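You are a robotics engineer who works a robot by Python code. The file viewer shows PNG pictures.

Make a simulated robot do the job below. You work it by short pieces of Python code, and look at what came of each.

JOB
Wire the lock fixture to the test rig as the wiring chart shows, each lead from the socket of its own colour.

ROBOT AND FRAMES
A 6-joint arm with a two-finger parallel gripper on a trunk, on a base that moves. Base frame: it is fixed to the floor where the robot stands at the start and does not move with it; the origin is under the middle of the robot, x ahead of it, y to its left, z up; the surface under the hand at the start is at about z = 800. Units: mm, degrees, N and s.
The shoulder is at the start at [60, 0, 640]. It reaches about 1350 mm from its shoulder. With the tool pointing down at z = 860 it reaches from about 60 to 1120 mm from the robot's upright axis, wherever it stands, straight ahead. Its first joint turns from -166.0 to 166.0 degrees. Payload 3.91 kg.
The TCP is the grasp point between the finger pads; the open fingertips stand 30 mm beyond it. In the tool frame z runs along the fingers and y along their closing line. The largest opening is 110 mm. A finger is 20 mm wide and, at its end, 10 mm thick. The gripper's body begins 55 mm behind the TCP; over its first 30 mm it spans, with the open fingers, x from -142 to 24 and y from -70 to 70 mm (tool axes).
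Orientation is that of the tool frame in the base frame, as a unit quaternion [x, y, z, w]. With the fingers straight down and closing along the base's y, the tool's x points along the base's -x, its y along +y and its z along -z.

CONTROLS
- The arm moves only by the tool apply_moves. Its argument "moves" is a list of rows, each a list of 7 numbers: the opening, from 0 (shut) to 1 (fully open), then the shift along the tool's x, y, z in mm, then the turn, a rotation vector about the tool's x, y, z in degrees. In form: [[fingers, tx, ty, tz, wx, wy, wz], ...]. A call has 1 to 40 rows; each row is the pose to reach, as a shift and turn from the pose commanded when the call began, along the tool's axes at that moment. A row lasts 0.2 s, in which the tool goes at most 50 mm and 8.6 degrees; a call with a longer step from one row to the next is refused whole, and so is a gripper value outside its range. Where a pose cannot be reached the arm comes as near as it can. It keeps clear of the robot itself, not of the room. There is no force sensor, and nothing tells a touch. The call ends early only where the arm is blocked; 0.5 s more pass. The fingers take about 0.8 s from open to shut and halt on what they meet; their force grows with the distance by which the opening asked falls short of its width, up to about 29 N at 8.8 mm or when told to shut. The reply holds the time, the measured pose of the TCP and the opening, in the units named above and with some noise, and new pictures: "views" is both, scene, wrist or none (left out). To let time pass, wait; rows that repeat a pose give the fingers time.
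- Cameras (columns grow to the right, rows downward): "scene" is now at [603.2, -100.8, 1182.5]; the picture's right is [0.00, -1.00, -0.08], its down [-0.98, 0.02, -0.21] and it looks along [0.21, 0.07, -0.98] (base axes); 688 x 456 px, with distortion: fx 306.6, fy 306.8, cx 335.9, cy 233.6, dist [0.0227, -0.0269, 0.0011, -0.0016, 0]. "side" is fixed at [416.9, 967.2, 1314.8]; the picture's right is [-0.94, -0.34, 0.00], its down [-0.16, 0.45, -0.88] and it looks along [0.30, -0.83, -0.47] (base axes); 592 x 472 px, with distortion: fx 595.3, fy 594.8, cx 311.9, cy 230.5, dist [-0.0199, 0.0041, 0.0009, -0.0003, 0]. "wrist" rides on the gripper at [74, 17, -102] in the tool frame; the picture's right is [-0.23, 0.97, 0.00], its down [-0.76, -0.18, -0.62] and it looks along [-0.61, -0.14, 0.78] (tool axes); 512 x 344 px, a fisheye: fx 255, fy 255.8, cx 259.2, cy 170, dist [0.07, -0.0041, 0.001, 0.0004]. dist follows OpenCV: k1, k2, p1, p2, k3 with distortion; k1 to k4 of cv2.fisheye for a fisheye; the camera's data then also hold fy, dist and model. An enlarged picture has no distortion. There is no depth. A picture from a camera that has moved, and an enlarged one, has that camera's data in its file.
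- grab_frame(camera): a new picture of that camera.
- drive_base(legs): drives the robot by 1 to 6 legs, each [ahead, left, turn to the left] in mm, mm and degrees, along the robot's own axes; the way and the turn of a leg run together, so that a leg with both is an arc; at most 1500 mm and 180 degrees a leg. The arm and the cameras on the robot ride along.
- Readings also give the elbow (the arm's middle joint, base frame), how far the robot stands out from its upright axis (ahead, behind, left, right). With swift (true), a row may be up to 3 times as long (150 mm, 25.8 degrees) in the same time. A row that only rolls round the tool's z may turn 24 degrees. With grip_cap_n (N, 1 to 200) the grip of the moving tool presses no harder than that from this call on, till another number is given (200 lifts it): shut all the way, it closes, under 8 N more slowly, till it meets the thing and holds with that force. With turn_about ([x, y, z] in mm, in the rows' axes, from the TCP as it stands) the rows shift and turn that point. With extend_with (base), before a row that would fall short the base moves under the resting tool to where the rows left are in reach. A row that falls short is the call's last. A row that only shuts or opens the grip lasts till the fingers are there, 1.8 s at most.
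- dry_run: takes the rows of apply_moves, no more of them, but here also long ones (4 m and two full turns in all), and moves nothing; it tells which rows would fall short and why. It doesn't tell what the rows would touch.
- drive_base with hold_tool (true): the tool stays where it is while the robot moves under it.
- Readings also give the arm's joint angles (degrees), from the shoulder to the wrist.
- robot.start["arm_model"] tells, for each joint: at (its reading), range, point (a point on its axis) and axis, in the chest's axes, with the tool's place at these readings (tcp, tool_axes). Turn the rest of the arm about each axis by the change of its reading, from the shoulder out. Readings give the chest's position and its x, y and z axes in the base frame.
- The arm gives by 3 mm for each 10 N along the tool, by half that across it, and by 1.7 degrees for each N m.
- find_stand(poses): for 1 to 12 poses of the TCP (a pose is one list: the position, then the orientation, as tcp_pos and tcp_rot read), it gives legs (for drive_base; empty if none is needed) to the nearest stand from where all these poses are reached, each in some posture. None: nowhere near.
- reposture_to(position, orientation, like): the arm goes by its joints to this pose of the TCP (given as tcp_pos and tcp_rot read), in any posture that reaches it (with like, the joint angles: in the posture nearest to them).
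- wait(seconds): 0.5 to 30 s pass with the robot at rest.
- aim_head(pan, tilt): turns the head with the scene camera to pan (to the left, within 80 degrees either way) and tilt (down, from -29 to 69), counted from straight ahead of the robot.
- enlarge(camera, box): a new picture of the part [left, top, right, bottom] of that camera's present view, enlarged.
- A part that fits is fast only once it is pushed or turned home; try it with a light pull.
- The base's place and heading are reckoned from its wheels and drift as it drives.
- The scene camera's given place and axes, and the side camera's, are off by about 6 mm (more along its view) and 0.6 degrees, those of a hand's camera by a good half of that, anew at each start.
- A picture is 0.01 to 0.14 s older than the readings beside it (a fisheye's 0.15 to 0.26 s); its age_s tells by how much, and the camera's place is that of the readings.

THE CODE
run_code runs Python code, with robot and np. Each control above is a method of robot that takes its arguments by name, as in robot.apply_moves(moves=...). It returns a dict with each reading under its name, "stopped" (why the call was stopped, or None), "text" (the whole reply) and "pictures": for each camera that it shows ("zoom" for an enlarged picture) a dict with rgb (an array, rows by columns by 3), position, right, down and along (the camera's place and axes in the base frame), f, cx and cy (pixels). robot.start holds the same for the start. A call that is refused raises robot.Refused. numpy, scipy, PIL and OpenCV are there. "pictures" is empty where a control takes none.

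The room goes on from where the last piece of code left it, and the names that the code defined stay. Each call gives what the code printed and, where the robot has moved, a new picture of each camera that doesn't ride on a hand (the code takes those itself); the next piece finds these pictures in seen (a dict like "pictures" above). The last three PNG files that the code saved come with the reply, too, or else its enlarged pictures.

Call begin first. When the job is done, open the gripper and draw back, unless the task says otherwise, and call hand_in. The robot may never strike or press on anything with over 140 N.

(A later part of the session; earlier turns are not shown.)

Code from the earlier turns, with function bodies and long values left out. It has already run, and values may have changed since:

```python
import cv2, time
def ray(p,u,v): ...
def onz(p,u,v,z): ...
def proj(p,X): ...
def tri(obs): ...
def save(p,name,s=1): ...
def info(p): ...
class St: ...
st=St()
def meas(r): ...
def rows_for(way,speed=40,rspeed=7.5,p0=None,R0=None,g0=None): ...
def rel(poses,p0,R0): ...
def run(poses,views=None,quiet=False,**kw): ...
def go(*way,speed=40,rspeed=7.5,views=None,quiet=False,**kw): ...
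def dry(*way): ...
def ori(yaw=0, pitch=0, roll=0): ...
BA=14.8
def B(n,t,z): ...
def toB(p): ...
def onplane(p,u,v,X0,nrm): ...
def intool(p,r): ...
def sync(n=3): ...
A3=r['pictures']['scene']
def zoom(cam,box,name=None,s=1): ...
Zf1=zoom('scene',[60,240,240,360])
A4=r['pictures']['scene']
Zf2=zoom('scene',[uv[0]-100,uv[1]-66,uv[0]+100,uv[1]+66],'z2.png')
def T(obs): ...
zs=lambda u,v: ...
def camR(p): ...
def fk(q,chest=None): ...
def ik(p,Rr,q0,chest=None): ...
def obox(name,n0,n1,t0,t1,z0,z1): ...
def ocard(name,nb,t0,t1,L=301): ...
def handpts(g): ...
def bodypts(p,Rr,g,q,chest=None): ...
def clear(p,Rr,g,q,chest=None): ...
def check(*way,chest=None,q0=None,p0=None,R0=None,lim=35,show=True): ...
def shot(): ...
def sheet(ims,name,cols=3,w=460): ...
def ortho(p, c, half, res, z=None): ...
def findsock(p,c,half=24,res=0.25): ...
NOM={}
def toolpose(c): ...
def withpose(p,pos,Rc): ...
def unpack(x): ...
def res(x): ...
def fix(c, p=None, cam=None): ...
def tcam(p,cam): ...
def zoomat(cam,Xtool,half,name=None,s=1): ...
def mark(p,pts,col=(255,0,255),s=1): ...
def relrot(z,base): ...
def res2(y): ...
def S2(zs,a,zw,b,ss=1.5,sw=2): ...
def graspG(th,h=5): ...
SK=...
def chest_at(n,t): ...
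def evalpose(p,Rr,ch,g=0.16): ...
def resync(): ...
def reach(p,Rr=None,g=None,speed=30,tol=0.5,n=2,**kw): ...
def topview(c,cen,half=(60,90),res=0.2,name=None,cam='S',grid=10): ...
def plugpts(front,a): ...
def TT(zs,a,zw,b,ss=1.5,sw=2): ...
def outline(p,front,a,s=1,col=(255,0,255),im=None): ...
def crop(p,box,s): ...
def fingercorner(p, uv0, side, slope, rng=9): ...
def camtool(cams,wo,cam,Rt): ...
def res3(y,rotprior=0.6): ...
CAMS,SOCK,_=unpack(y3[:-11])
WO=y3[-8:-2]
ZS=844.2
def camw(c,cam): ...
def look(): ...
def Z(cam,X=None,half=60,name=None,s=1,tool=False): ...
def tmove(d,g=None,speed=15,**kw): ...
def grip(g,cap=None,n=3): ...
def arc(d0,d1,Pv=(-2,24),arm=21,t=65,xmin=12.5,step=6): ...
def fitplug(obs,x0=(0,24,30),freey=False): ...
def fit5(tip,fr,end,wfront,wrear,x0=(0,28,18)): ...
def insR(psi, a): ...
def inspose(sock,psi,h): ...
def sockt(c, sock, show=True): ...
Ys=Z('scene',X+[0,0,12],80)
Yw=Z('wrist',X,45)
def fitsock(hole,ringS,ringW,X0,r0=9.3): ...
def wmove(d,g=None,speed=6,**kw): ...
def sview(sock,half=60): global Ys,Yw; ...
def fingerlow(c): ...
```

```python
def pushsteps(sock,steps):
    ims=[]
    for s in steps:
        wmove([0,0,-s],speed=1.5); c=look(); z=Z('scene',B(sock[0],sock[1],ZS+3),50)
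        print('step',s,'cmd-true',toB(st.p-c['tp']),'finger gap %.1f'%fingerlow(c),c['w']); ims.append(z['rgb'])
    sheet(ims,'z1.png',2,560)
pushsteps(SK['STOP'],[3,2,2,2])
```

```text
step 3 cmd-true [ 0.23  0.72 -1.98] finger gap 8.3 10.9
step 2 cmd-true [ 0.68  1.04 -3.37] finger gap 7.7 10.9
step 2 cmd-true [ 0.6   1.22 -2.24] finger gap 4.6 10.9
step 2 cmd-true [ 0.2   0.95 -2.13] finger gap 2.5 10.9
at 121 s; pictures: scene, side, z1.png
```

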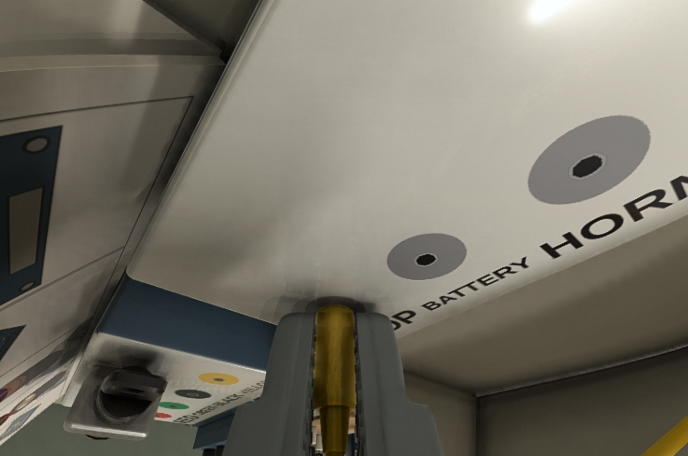

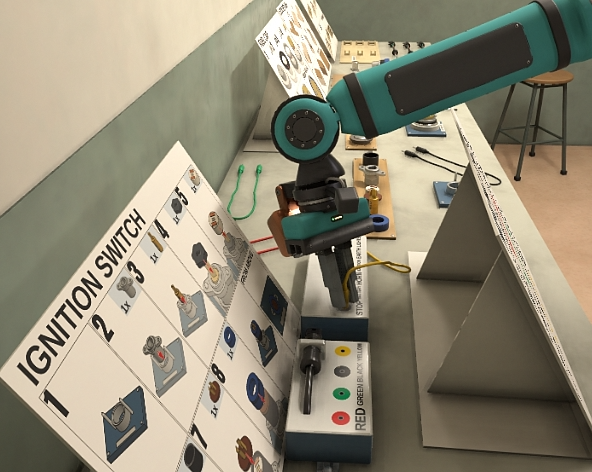

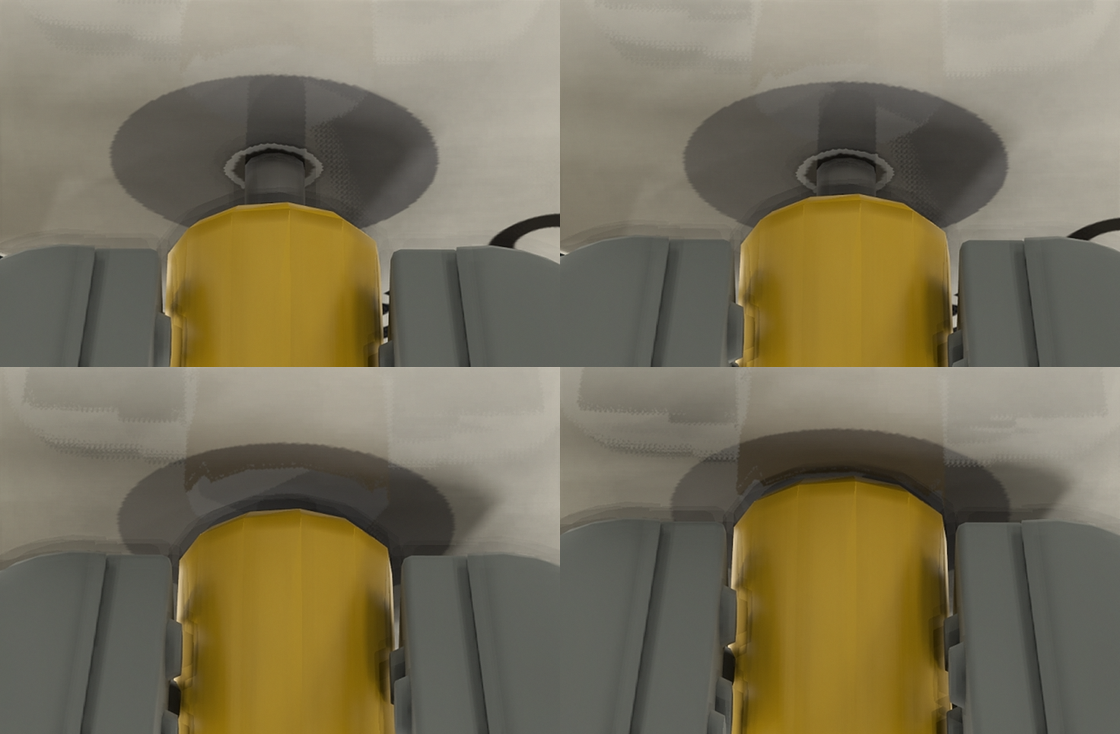

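```python
pushsteps(SK['STOP'],[1.5,1.5])
```

```text
step 1.5 cmd-true [ 0.11  0.96 -4.13] finger gap 3.0 10.9
step 1.5 cmd-true [-0.07  0.56 -5.44] finger gap 2.8 10.9
at 122 s; pictures: scene, side, z1.png
```

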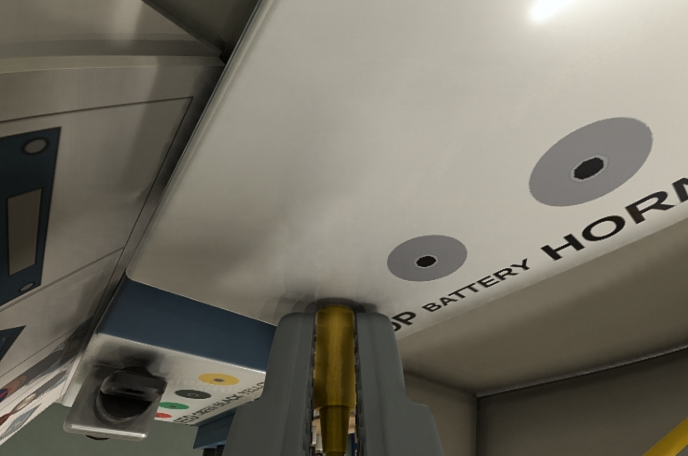

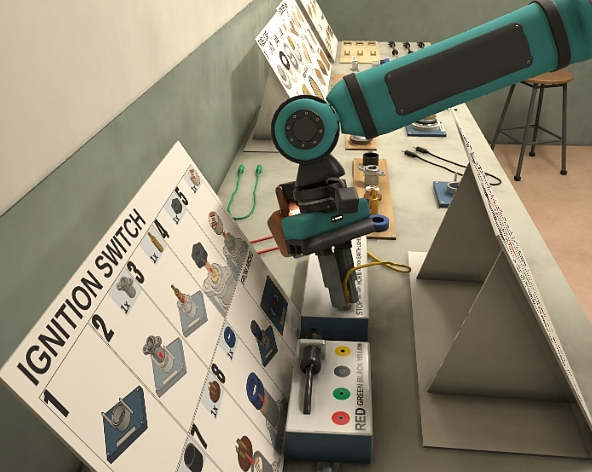

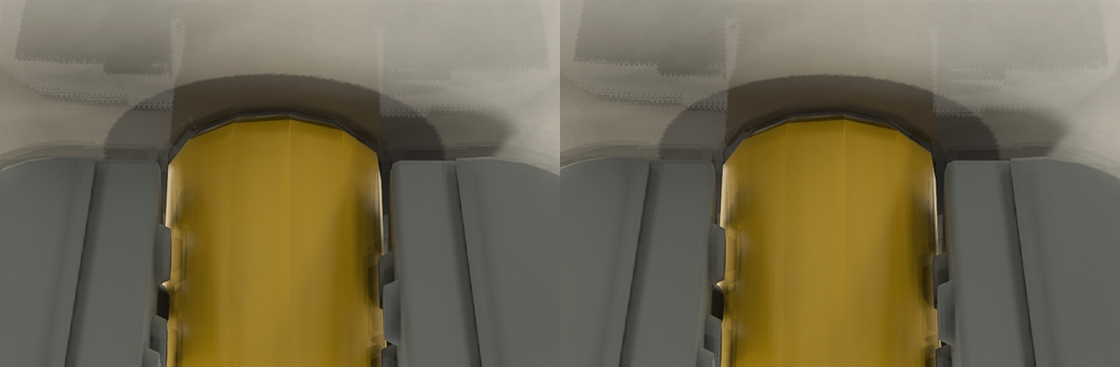

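```python
def pulltest(sock,up=1.2):
    c=look(); dz=(c['tp']-st.p)[2]; z0=Z('scene',B(sock[0],sock[1],ZS+3),50); g0=fingerlow(c)
    wmove([0,0,dz+up],speed=2); c=look(); z1=Z('scene',B(sock[0],sock[1],ZS+3),50)
    print('pull: cmd-true',toB(st.p-c['tp']),'finger gap %.1f -> %.1f'%(g0,fingerlow(c)))
    wmove([0,0,-up-3],speed=2); wmove([0,0,3],speed=3)
    grip(20/110,n=2); c=look(); z2=Z('scene',B(sock[0],sock[1],ZS+3),50)
    sheet([z0['rgb'],z1['rgb'],z2['rgb']],'z1.png',3,450)
pulltest(SK['STOP'])
way=[(st.p+st.R.apply([0,0,-25]),None),(st.p+st.R.apply([-8,0,-60])+[0,0,20],None),(B(720,60,1010),ori(BA-30,10))]
check(*way); go(*way,speed=12,rspeed=5); c=resync(); save(c['W'],'w.png',2)
```

```text
pull: cmd-true [0.28 0.67 1.03] finger gap 2.8 -> 3.0
grip 19.8
clear [('finger-rig', 17)] jmargin [140.  88.  47. 144.  26. 117.] ikerr 0.0 qend [-23.   4.   0.  92.  -6.  76.  39.] min|pitch| 76.0
t 130.9 pos [ 681.4  240.9 1010. ] err [ 0.61 -1.03  0.  ] rot err [-0.01  0.27 -0.16] grip 19.8 j [-23.2, 3.9, 0.0, 92.4, -6.4, 76.0, 39.7]
at 131 s; pictures: scene, side, z1.png, w.png
```

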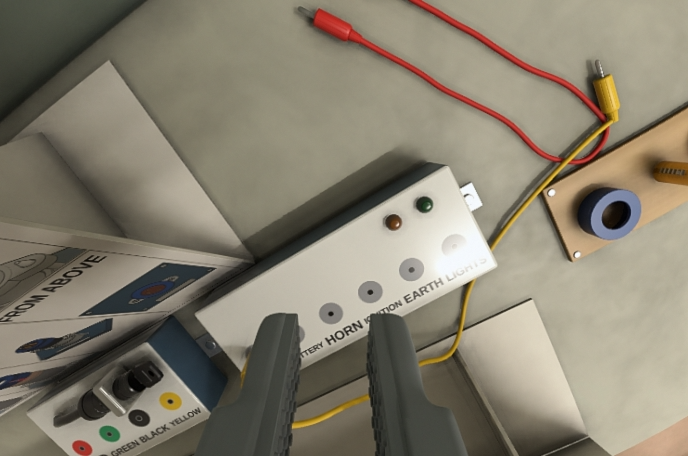

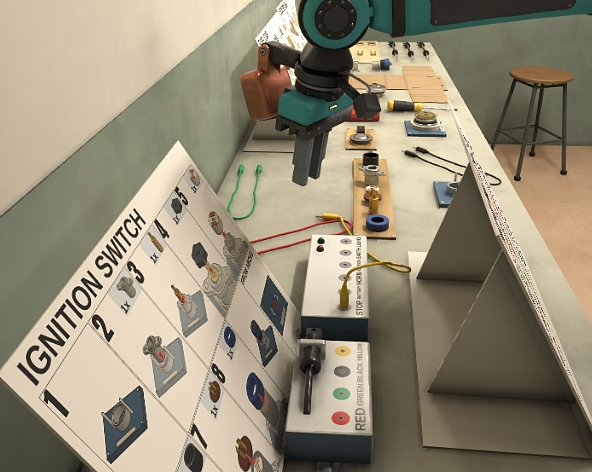

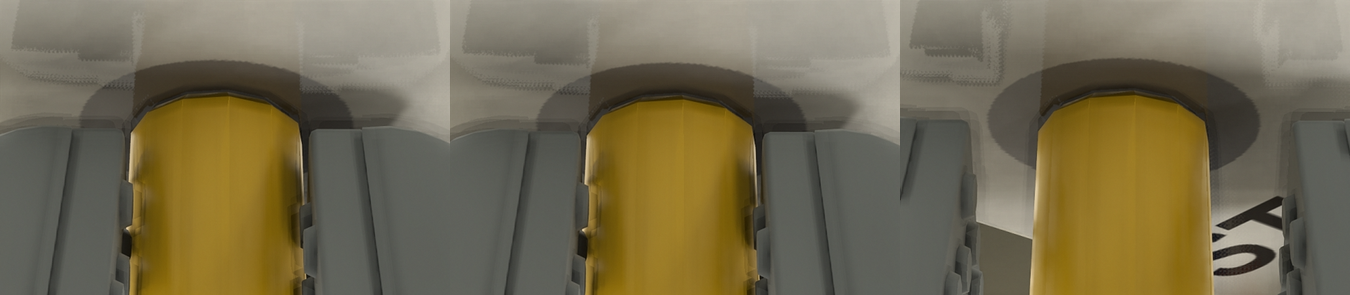

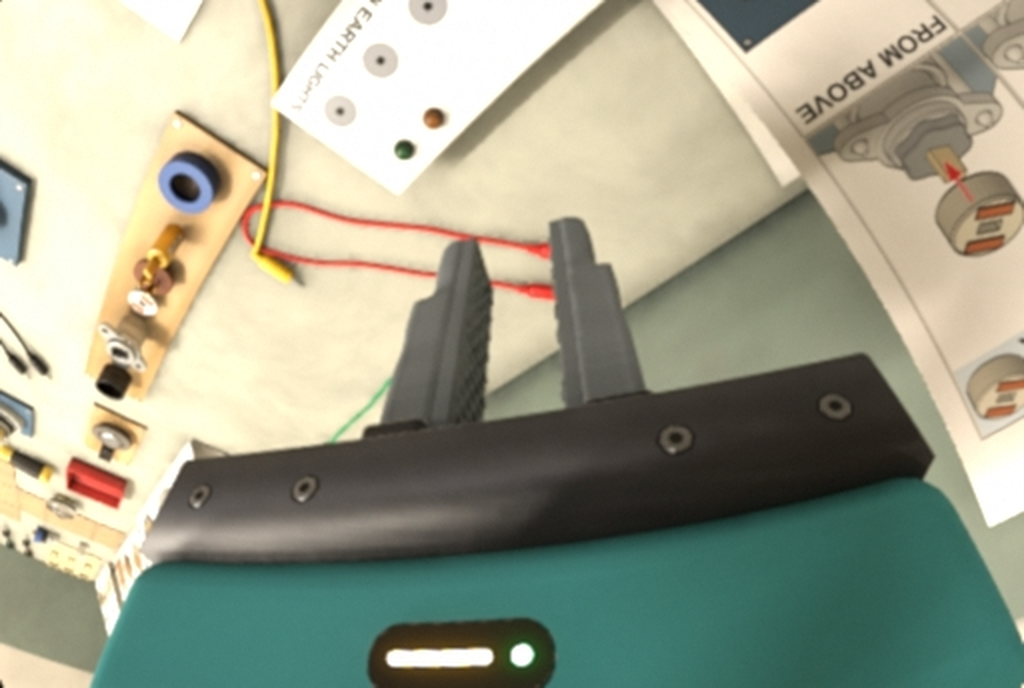

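```python
print(toB(onz(c['S'],600,62,806.3)),toB(onz(c['S'],612,116,806.3)))
fr=onz(c['S'],602,78,806.3); aa=onz(c['S'],600,62,806.3)-onz(c['S'],612,116,806.3); ang=np.degrees(np.arctan2(*toB(aa)[[1,0]])); print(toB(fr),ang)
def hover(fr,ang,h=45,g=26/110,via=True):
    global Ys,Yw
    a=B(np.cos(np.radians(ang)),np.sin(np.radians(ang)),0); tg=fr-4*a; tg[2]=830.7+h; Rg=ori(BA+ang)
    way=[(np.r_[tg[:2],max(940,tg[2])],Rg,g),(tg,Rg)] if via else [(tg,Rg,g)]
    w,_=check(*way); assert min([d for k,d in w.items()]+[99])>8
    go(*way,speed=25,quiet=True); c=resync()
    Ys=Z('scene',fr-8*a,100,'z2.png',1.5); Yw=Z('wrist',fr-8*a,60,'z3.png',1.5); return c
c=hover(fr,ang)
```

```text
[ 726.72 -175.35  806.3 ] [ 684.64 -171.26  806.3 ]
[ 715.19 -173.    806.3 ] -5.552793912678188
clear [] jmargin [143.  88.  47. 158.  38. 136.] ikerr 0.0 qend [ -1.   9.   0. 100.   0.  71.  -8.] min|pitch| 71.0
at 135 s; pictures: scene, side, z2.png, z3.png
```

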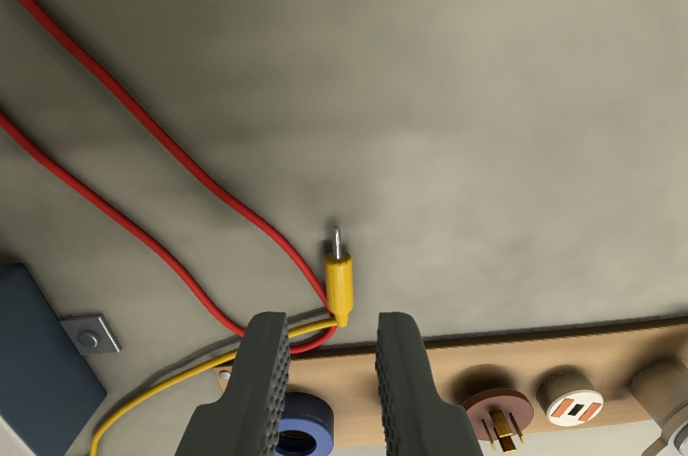

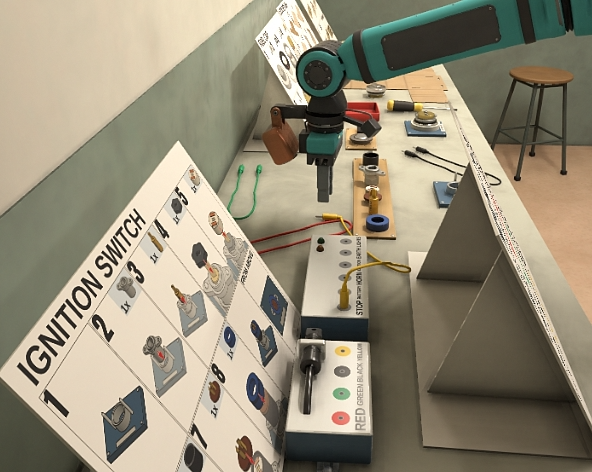

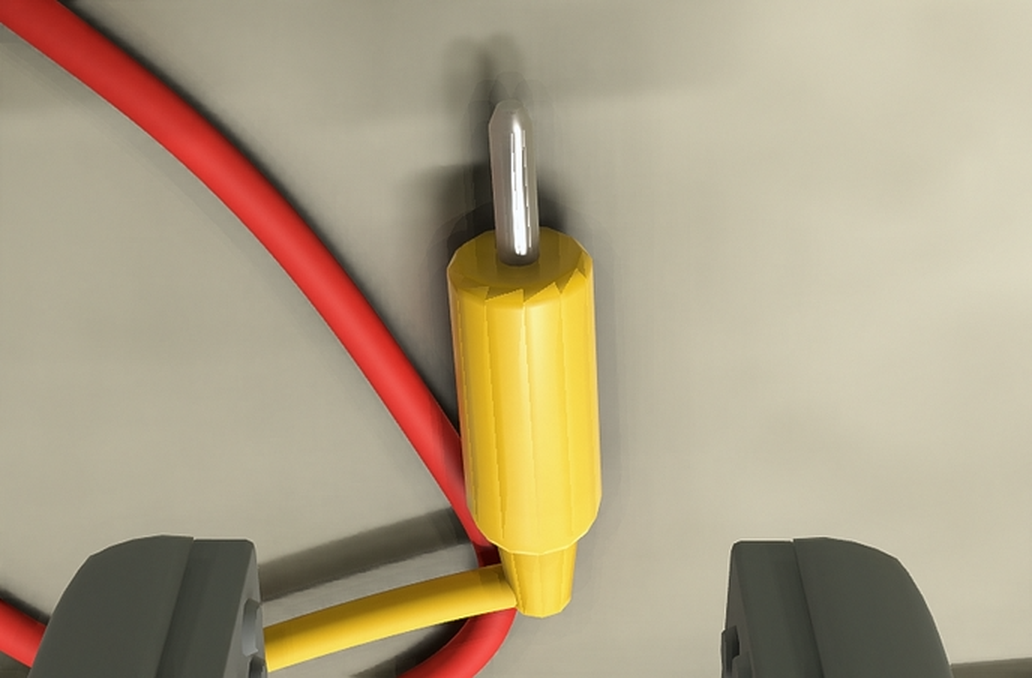

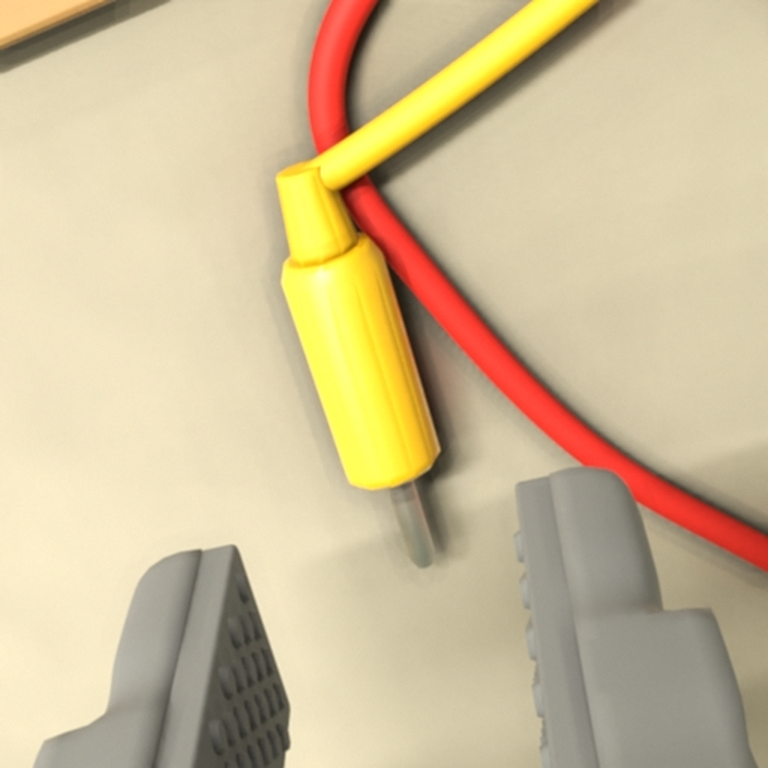

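```python
def lying(tipS,tipW,endW,ss=1.5,sw=1.5):
    tip,e=tri([(Ys,tipS[0]/ss,tipS[1]/ss),(Yw,tipW[0]/sw,tipW[1]/sw)])
    end=onz(Yw,endW[0]/sw,endW[1]/sw,tip[2]); a=(tip-end)/np.linalg.norm(tip-end); fr=tip-13.8*a
    ang=np.degrees(np.arctan2(*toB(a)[[1,0]])); print('tip',toB(tip),e,'len %.1f'%np.linalg.norm(tip-end),'ang %.1f'%ang); return fr,a,ang
fr,a,ang=lying((512,104),(425,563),(300,170))
tg=fr-8*a; tg[2]=fr[2]+28.0; Rg=ori(BA+ang)
go((tg+[0,0,15],Rg,20/110),speed=10,quiet=True); resync(); go((tg,Rg),speed=5); grip(0,6,6)
c=look(); Z('scene',[-2,0,28],80,'z1.png',1,tool=True)
```

```text
tip [ 729.31 -174.89  805.67] [0.3, 0.3] len 49.4 ang -2.7
t 138.1 pos [728.2  13.6 833.1] err [-0.28  0.96 -0.57] rot err [-0.02  0.23 -0.06] grip 19.7 j [-1.1, 9.6, 0.0, 103.7, 0.0, 66.7, -11.0]
grip 10.9
at 141 s; pictures: scene, side, z1.png
```

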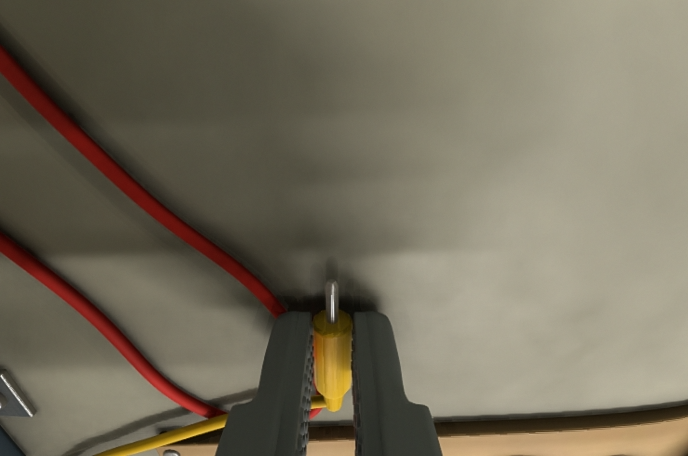

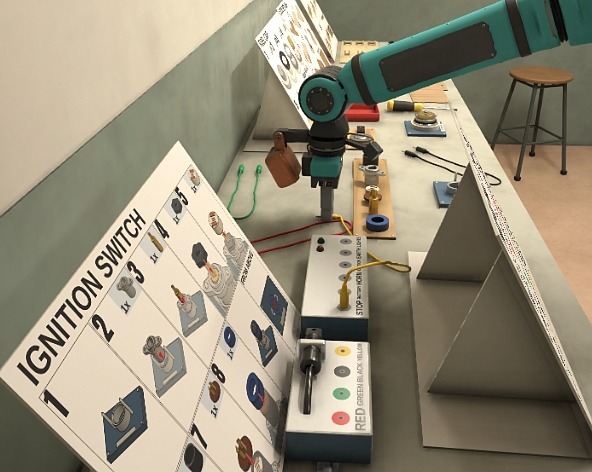

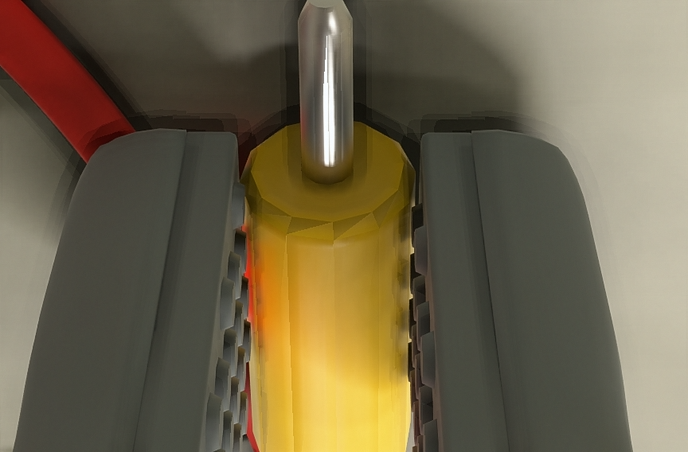

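```python
z0=st.p[2]
go((st.p+[0,0,12],None),(B(728,-184,z0+12),ori(BA-20)),(B(728,-184,z0-0.5),ori(BA-20)),speed=5,quiet=True)
grip(22/110,n=3); wmove([0,0,30],speed=10); c=resync()
fr=B(735,-186.5,806)
Ys=Z('scene',fr,100,'z2.png',1.5); Yw=Z('wrist',fr-B(7,-2,0),60,'z3.png',1.5)
```

```text
grip 21.9
at 146 s; pictures: scene, side, z2.png, z3.png
```

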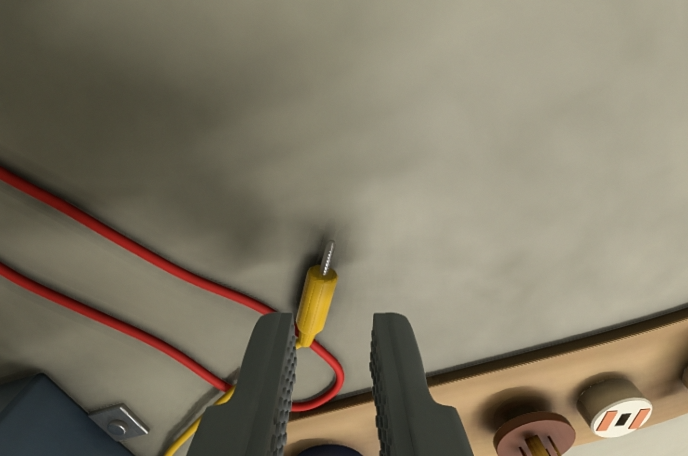

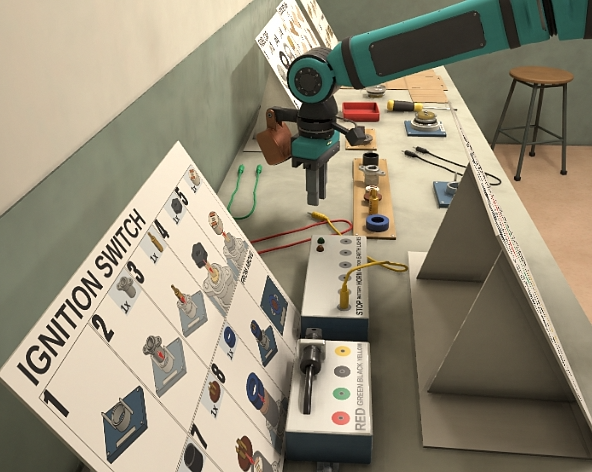

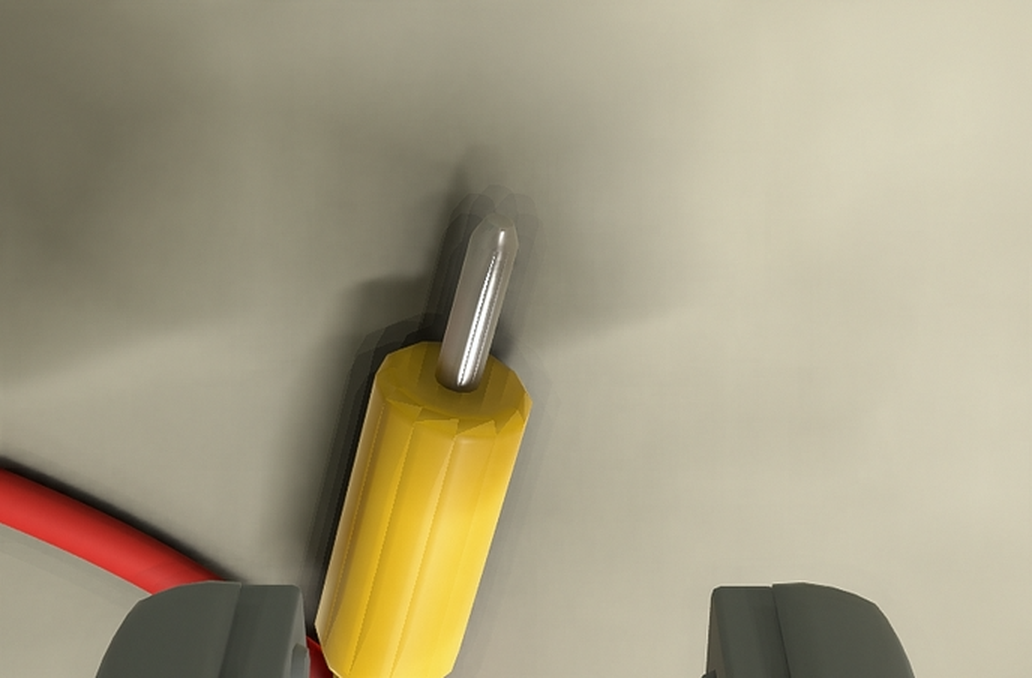

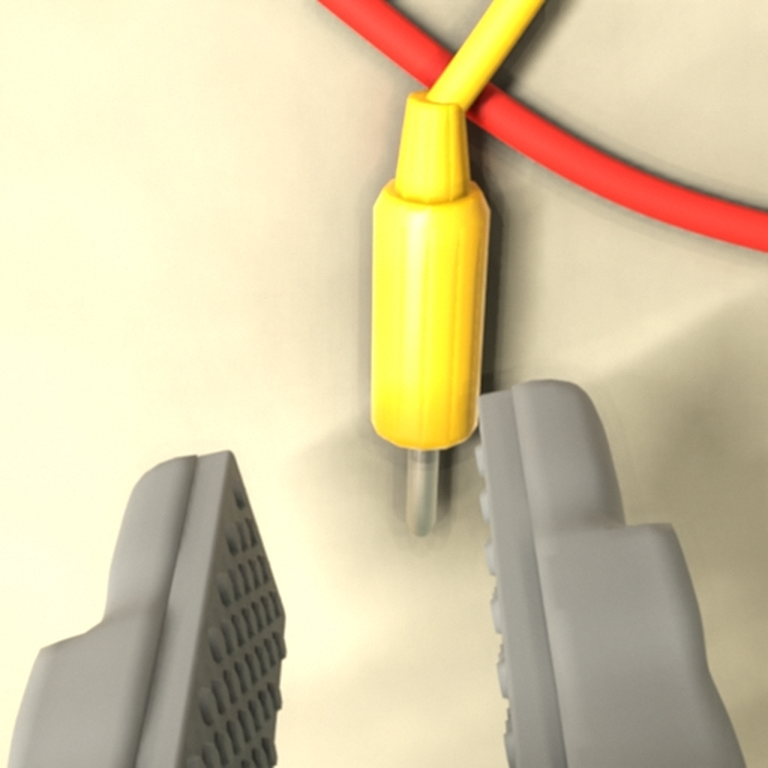

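```python
fr,a,ang=lying((498,219),(420,531),(436,99))
def pick(fr,a,ang,xf=1.0,g=22/110,lift=30):
    global Ys,Yw
    tg=fr-xf*a; tg[2]=fr[2]+24.5; Rg=ori(BA+ang)
    go((tg+[0,0,14],Rg,g),speed=10,quiet=True); resync(); go((tg,Rg),speed=5); grip(0,10,6)
    wmove([0,0,lift],speed=8); c=resync(); print(c['w'])
    Ys=Z('scene',[-2,0,25],80,tool=True); Yw=Z('wrist',[5,0,25],55,tool=True)
    F0=np.array([-xf,0,24.5]); A_=outline(Ys['tool'],F0,[-1,0,0],1); B_=cv2.resize(outline(Yw['tool'],F0,[-1,0,0],1),(452,452)); save(np.hstack([A_,B_]),'z1.png')
pick(fr,a,ang)
```

```text
tip [ 745.2  -190.03  805.56] [0.1, 0.1] len 49.1 ang -33.7
t 148.4 pos [754.4  10.9 829.7] err [-0.62 -0.52 -0.36] rot err [-0.15 -0.21  0.14] grip 21.9 j [-1.0, 12.0, 0.0, 101.0, -0.2, 66.6, 19.8]
grip 11.1
11.1
at 153 s; pictures: scene, side, z1.png
```

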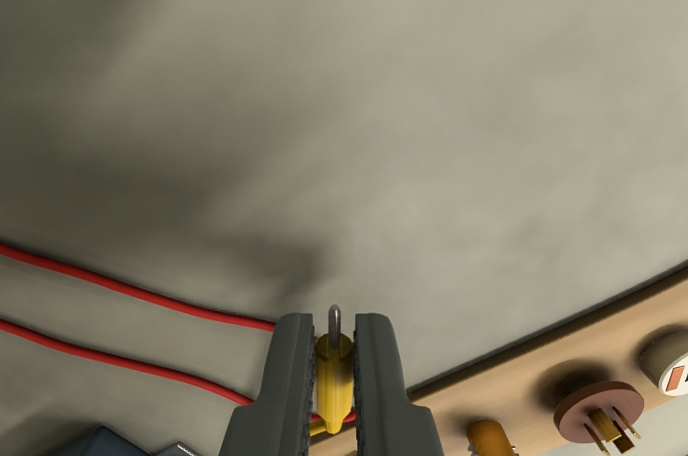

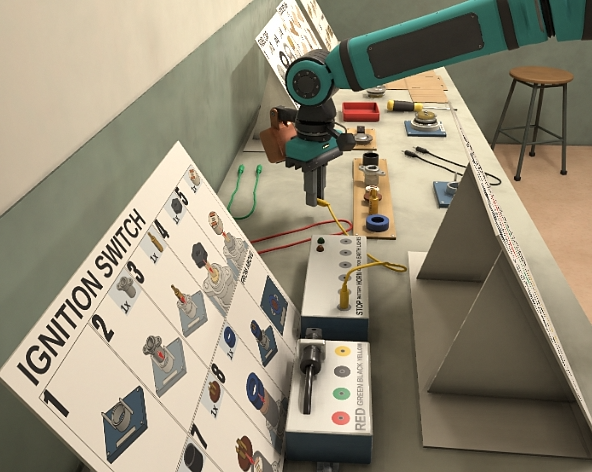

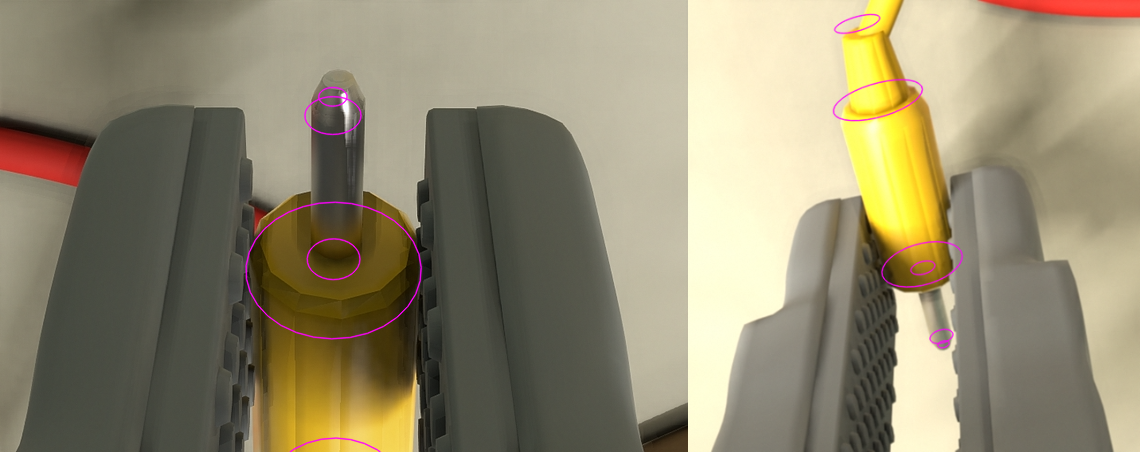

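```python
def pivot(t=58,Pv=(1,25),arm=18.5,d1=62):
    global Ys,Yw
    w0=arc(0,0,Pv,arm,t)[0]
    go((w0[0]+[0,0,8],w0[1]),speed=12,quiet=True); resync()
    go(*arc(0,d1,Pv,arm,t,xmin=13),speed=4,grip_cap_n=5,quiet=True); c=look(); print('arc end',toB(c['tp']),'cmd',toB(st.p))
    z=zoom('side',[265,205,345,285]); st.pv=[z['rgb']]
    go((st.p+B(4,0,0),None),speed=4,quiet=True); resync()
    return c
way=[(st.p+[0,0,60],None),(B(750,-40,930),ori(BA-10)),(B(743,58,915),ori(BA))]
check(*way); go(*way,speed=15,rspeed=5); resync()
c=pivot()
Ys=Z('scene',[-2,0,25],90,'z2.png',1.5,tool=True); Yw=Z('wrist',[5,0,15],45,'z3.png',1.5,tool=True); save(st.pv[0],'z1.png')
```

```text
clear [] jmargin [143.  94.  50. 164.  38. 152.] ikerr 0.0 qend [-21.  10.   0.  95.  -0.  75.   6.] min|pitch| 72.0
t 157.2 pos [705.6 247.1 914.3] err [ 2.07  1.23 -0.7 ] rot err [ 0.03 -0.23 -0.1 ] grip 11.1 j [-21.0, 9.7, 0.0, 94.9, -0.1, 75.0, 6.3]
arc end [736.86  57.86 855.87] cmd [737.48  58.   855.68]
at 165 s; pictures: scene, side, z2.png, z3.png, z1.png
```

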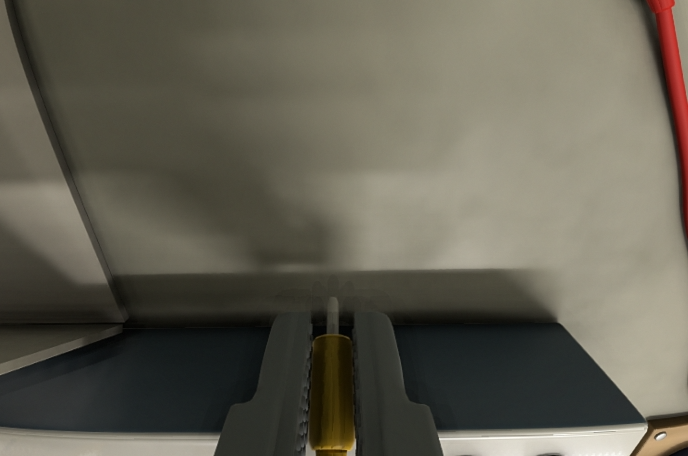

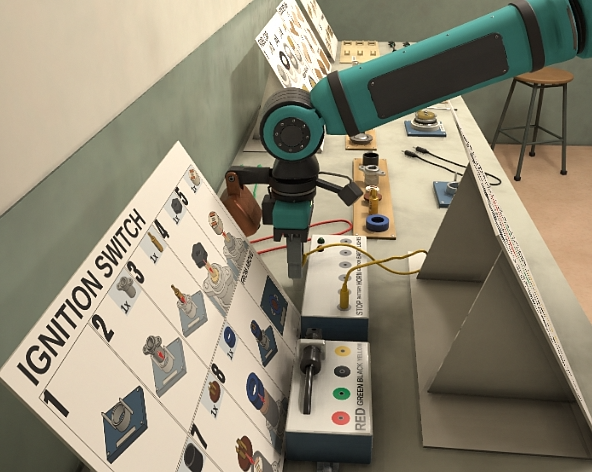

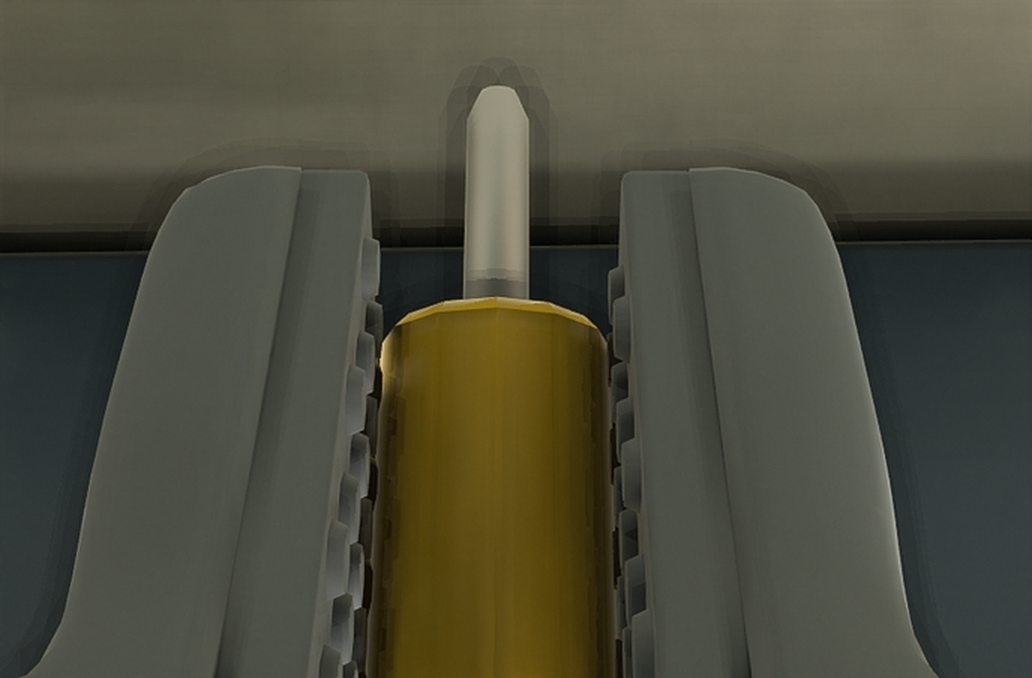

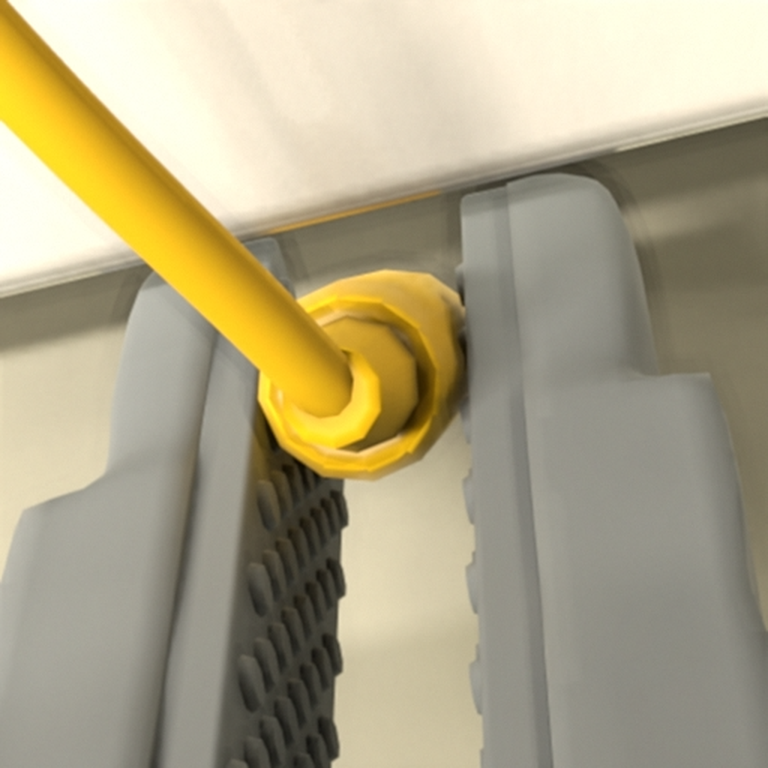

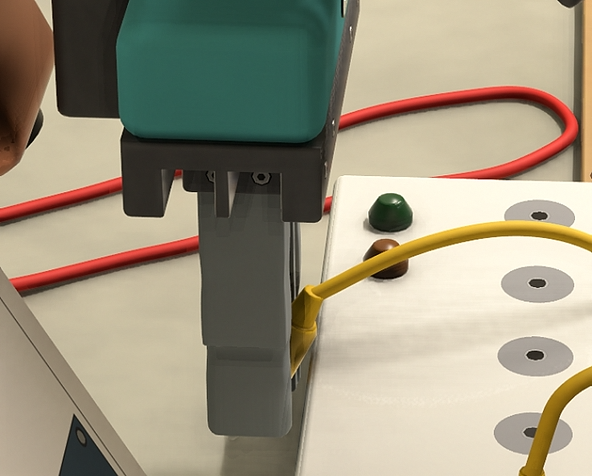

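```python
F,a_=fit5((498,85),(497,297),(322,392),(390,270),(360,479),(0,27,27))
def finalpush(t=58,n=733.0,z=846.5):
    global Ys,Yw
    go((B(741,t,z),ori(BA)),speed=5,quiet=True); resync()
    go((B(n,t,z),ori(BA)),speed=2,quiet=True,grip_cap_n=5); c=look(); print('push end',toB(c['tp']))
    go((st.p+B(7,0,0),None),speed=4,grip_cap_n=20,quiet=True); go((st.p+[0,0,70],None),speed=15,quiet=True); c=resync(); print(c['w'])
    Ys=Z('scene',[-2,0,25],90,'z2.png',1.5,tool=True); Yw=Z('wrist',[5,0,15],45,'z3.png',1.5,tool=True)
finalpush()
```

```text
front [-0.14 -0.06 28.09] theta 27.2 ay 0.008 res 0.16
push end [734.37  58.28 845.86]
11.3
at 172 s; pictures: scene, side, z1.png, z2.png, z3.png
```

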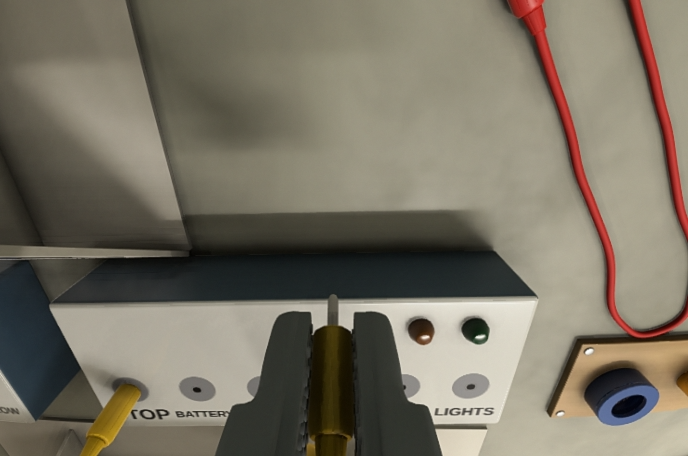

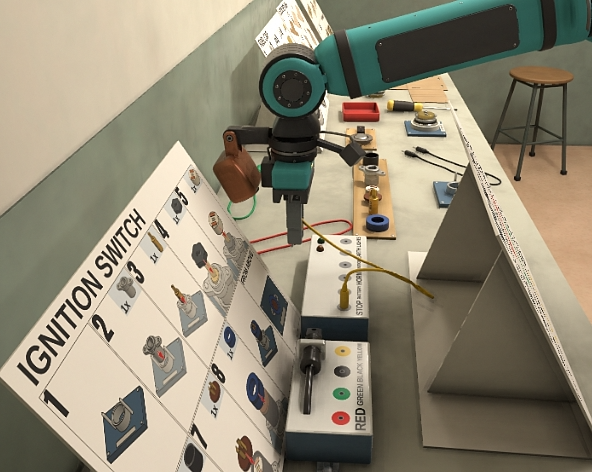

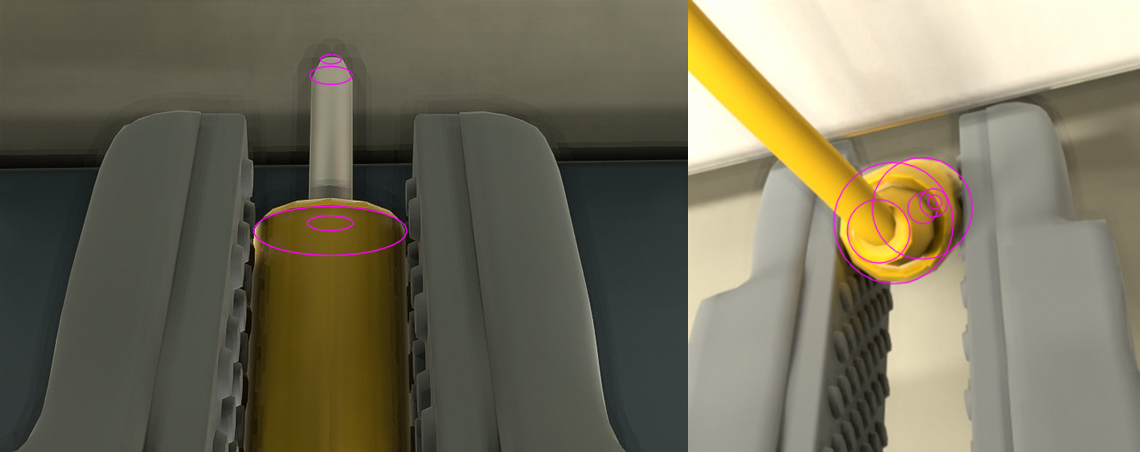

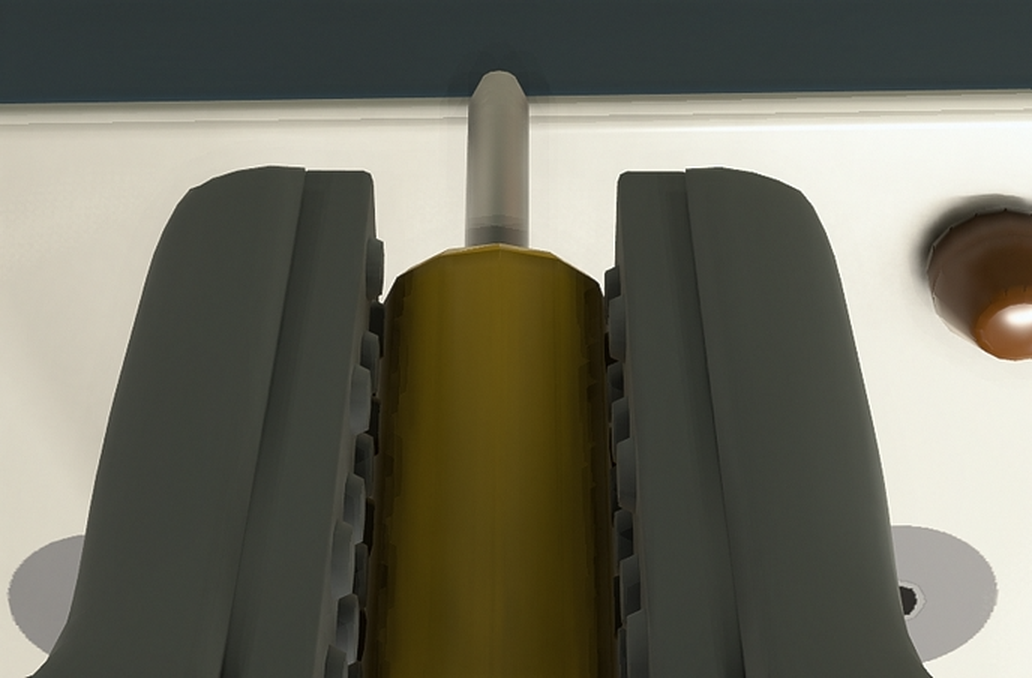

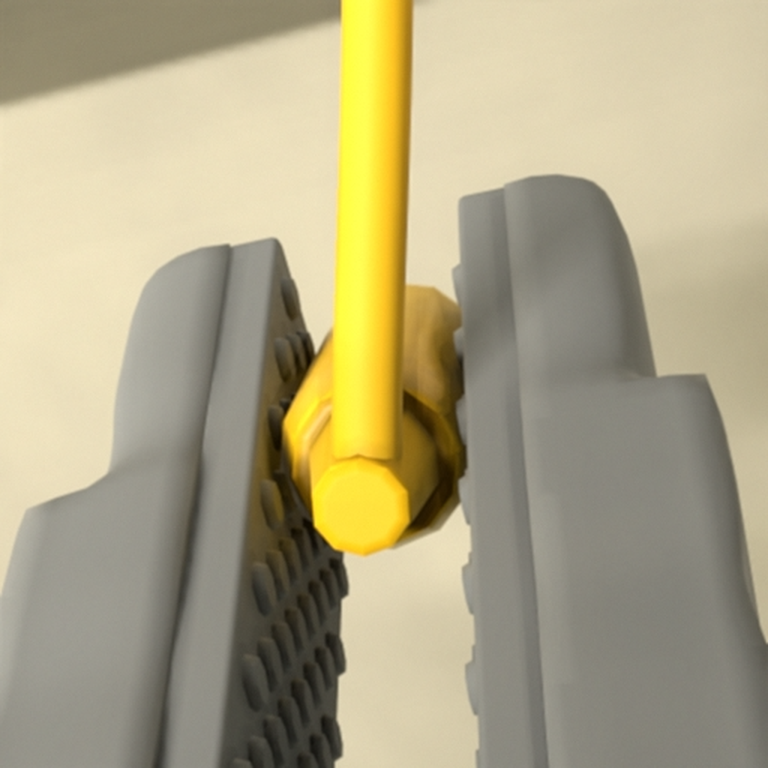

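```python
F,a_=fit5((499,70),(498,244),(361,506),(418,285),None)
def fixold(p):
    Rt=camR(p)*NOM['scene'][1].inv(); pt=p['position']-Rt.apply(NOM['scene'][0]); cp,cR=camtool(CAMS,WO,'scene',Rt); return withpose(p,pt+Rt.apply(cp),Rt*cR)
A4c,A3c,Zf2c=fixold(A4),fixold(A3),fixold(Zf2)
for k,uv in [('R',(157,283)),('G',(265,282)),('K',(374,280)),('Y',(484,278))]:
    X=toB(onz(Zf2c,*uv,ZS+0.5)); SK[k]=tuple(X[:2]); print(k,X)
print(T([(Zf2c,374,280),(A3c,155,319.5)]),T([(Zf2c,484,278),(A3c,186.5,319)]))
save(topview(Zf2c,(680,300,869),(50,90),0.2),'z2.png')
save(topview(fixold(Zf1),(680,300,869),(50,90),0.2),'z3.png')
```

```text
front [-1.55 -0.12 29.28] theta 17.6 ay -0.005 res 0.12
R [660.3  366.04 844.7 ]
G [660.78 330.36 844.7 ]
K [661.58 294.34 844.7 ]
Y [662.39 257.99 844.7 ]
(array([661.41, 294.33, 843.5 ]), [0.2, 0.2]) (array([662.56, 258.03, 845.  ]), [0.1, 0.1])
at 172 s; pictures: z1.png, z2.png, z3.png
```

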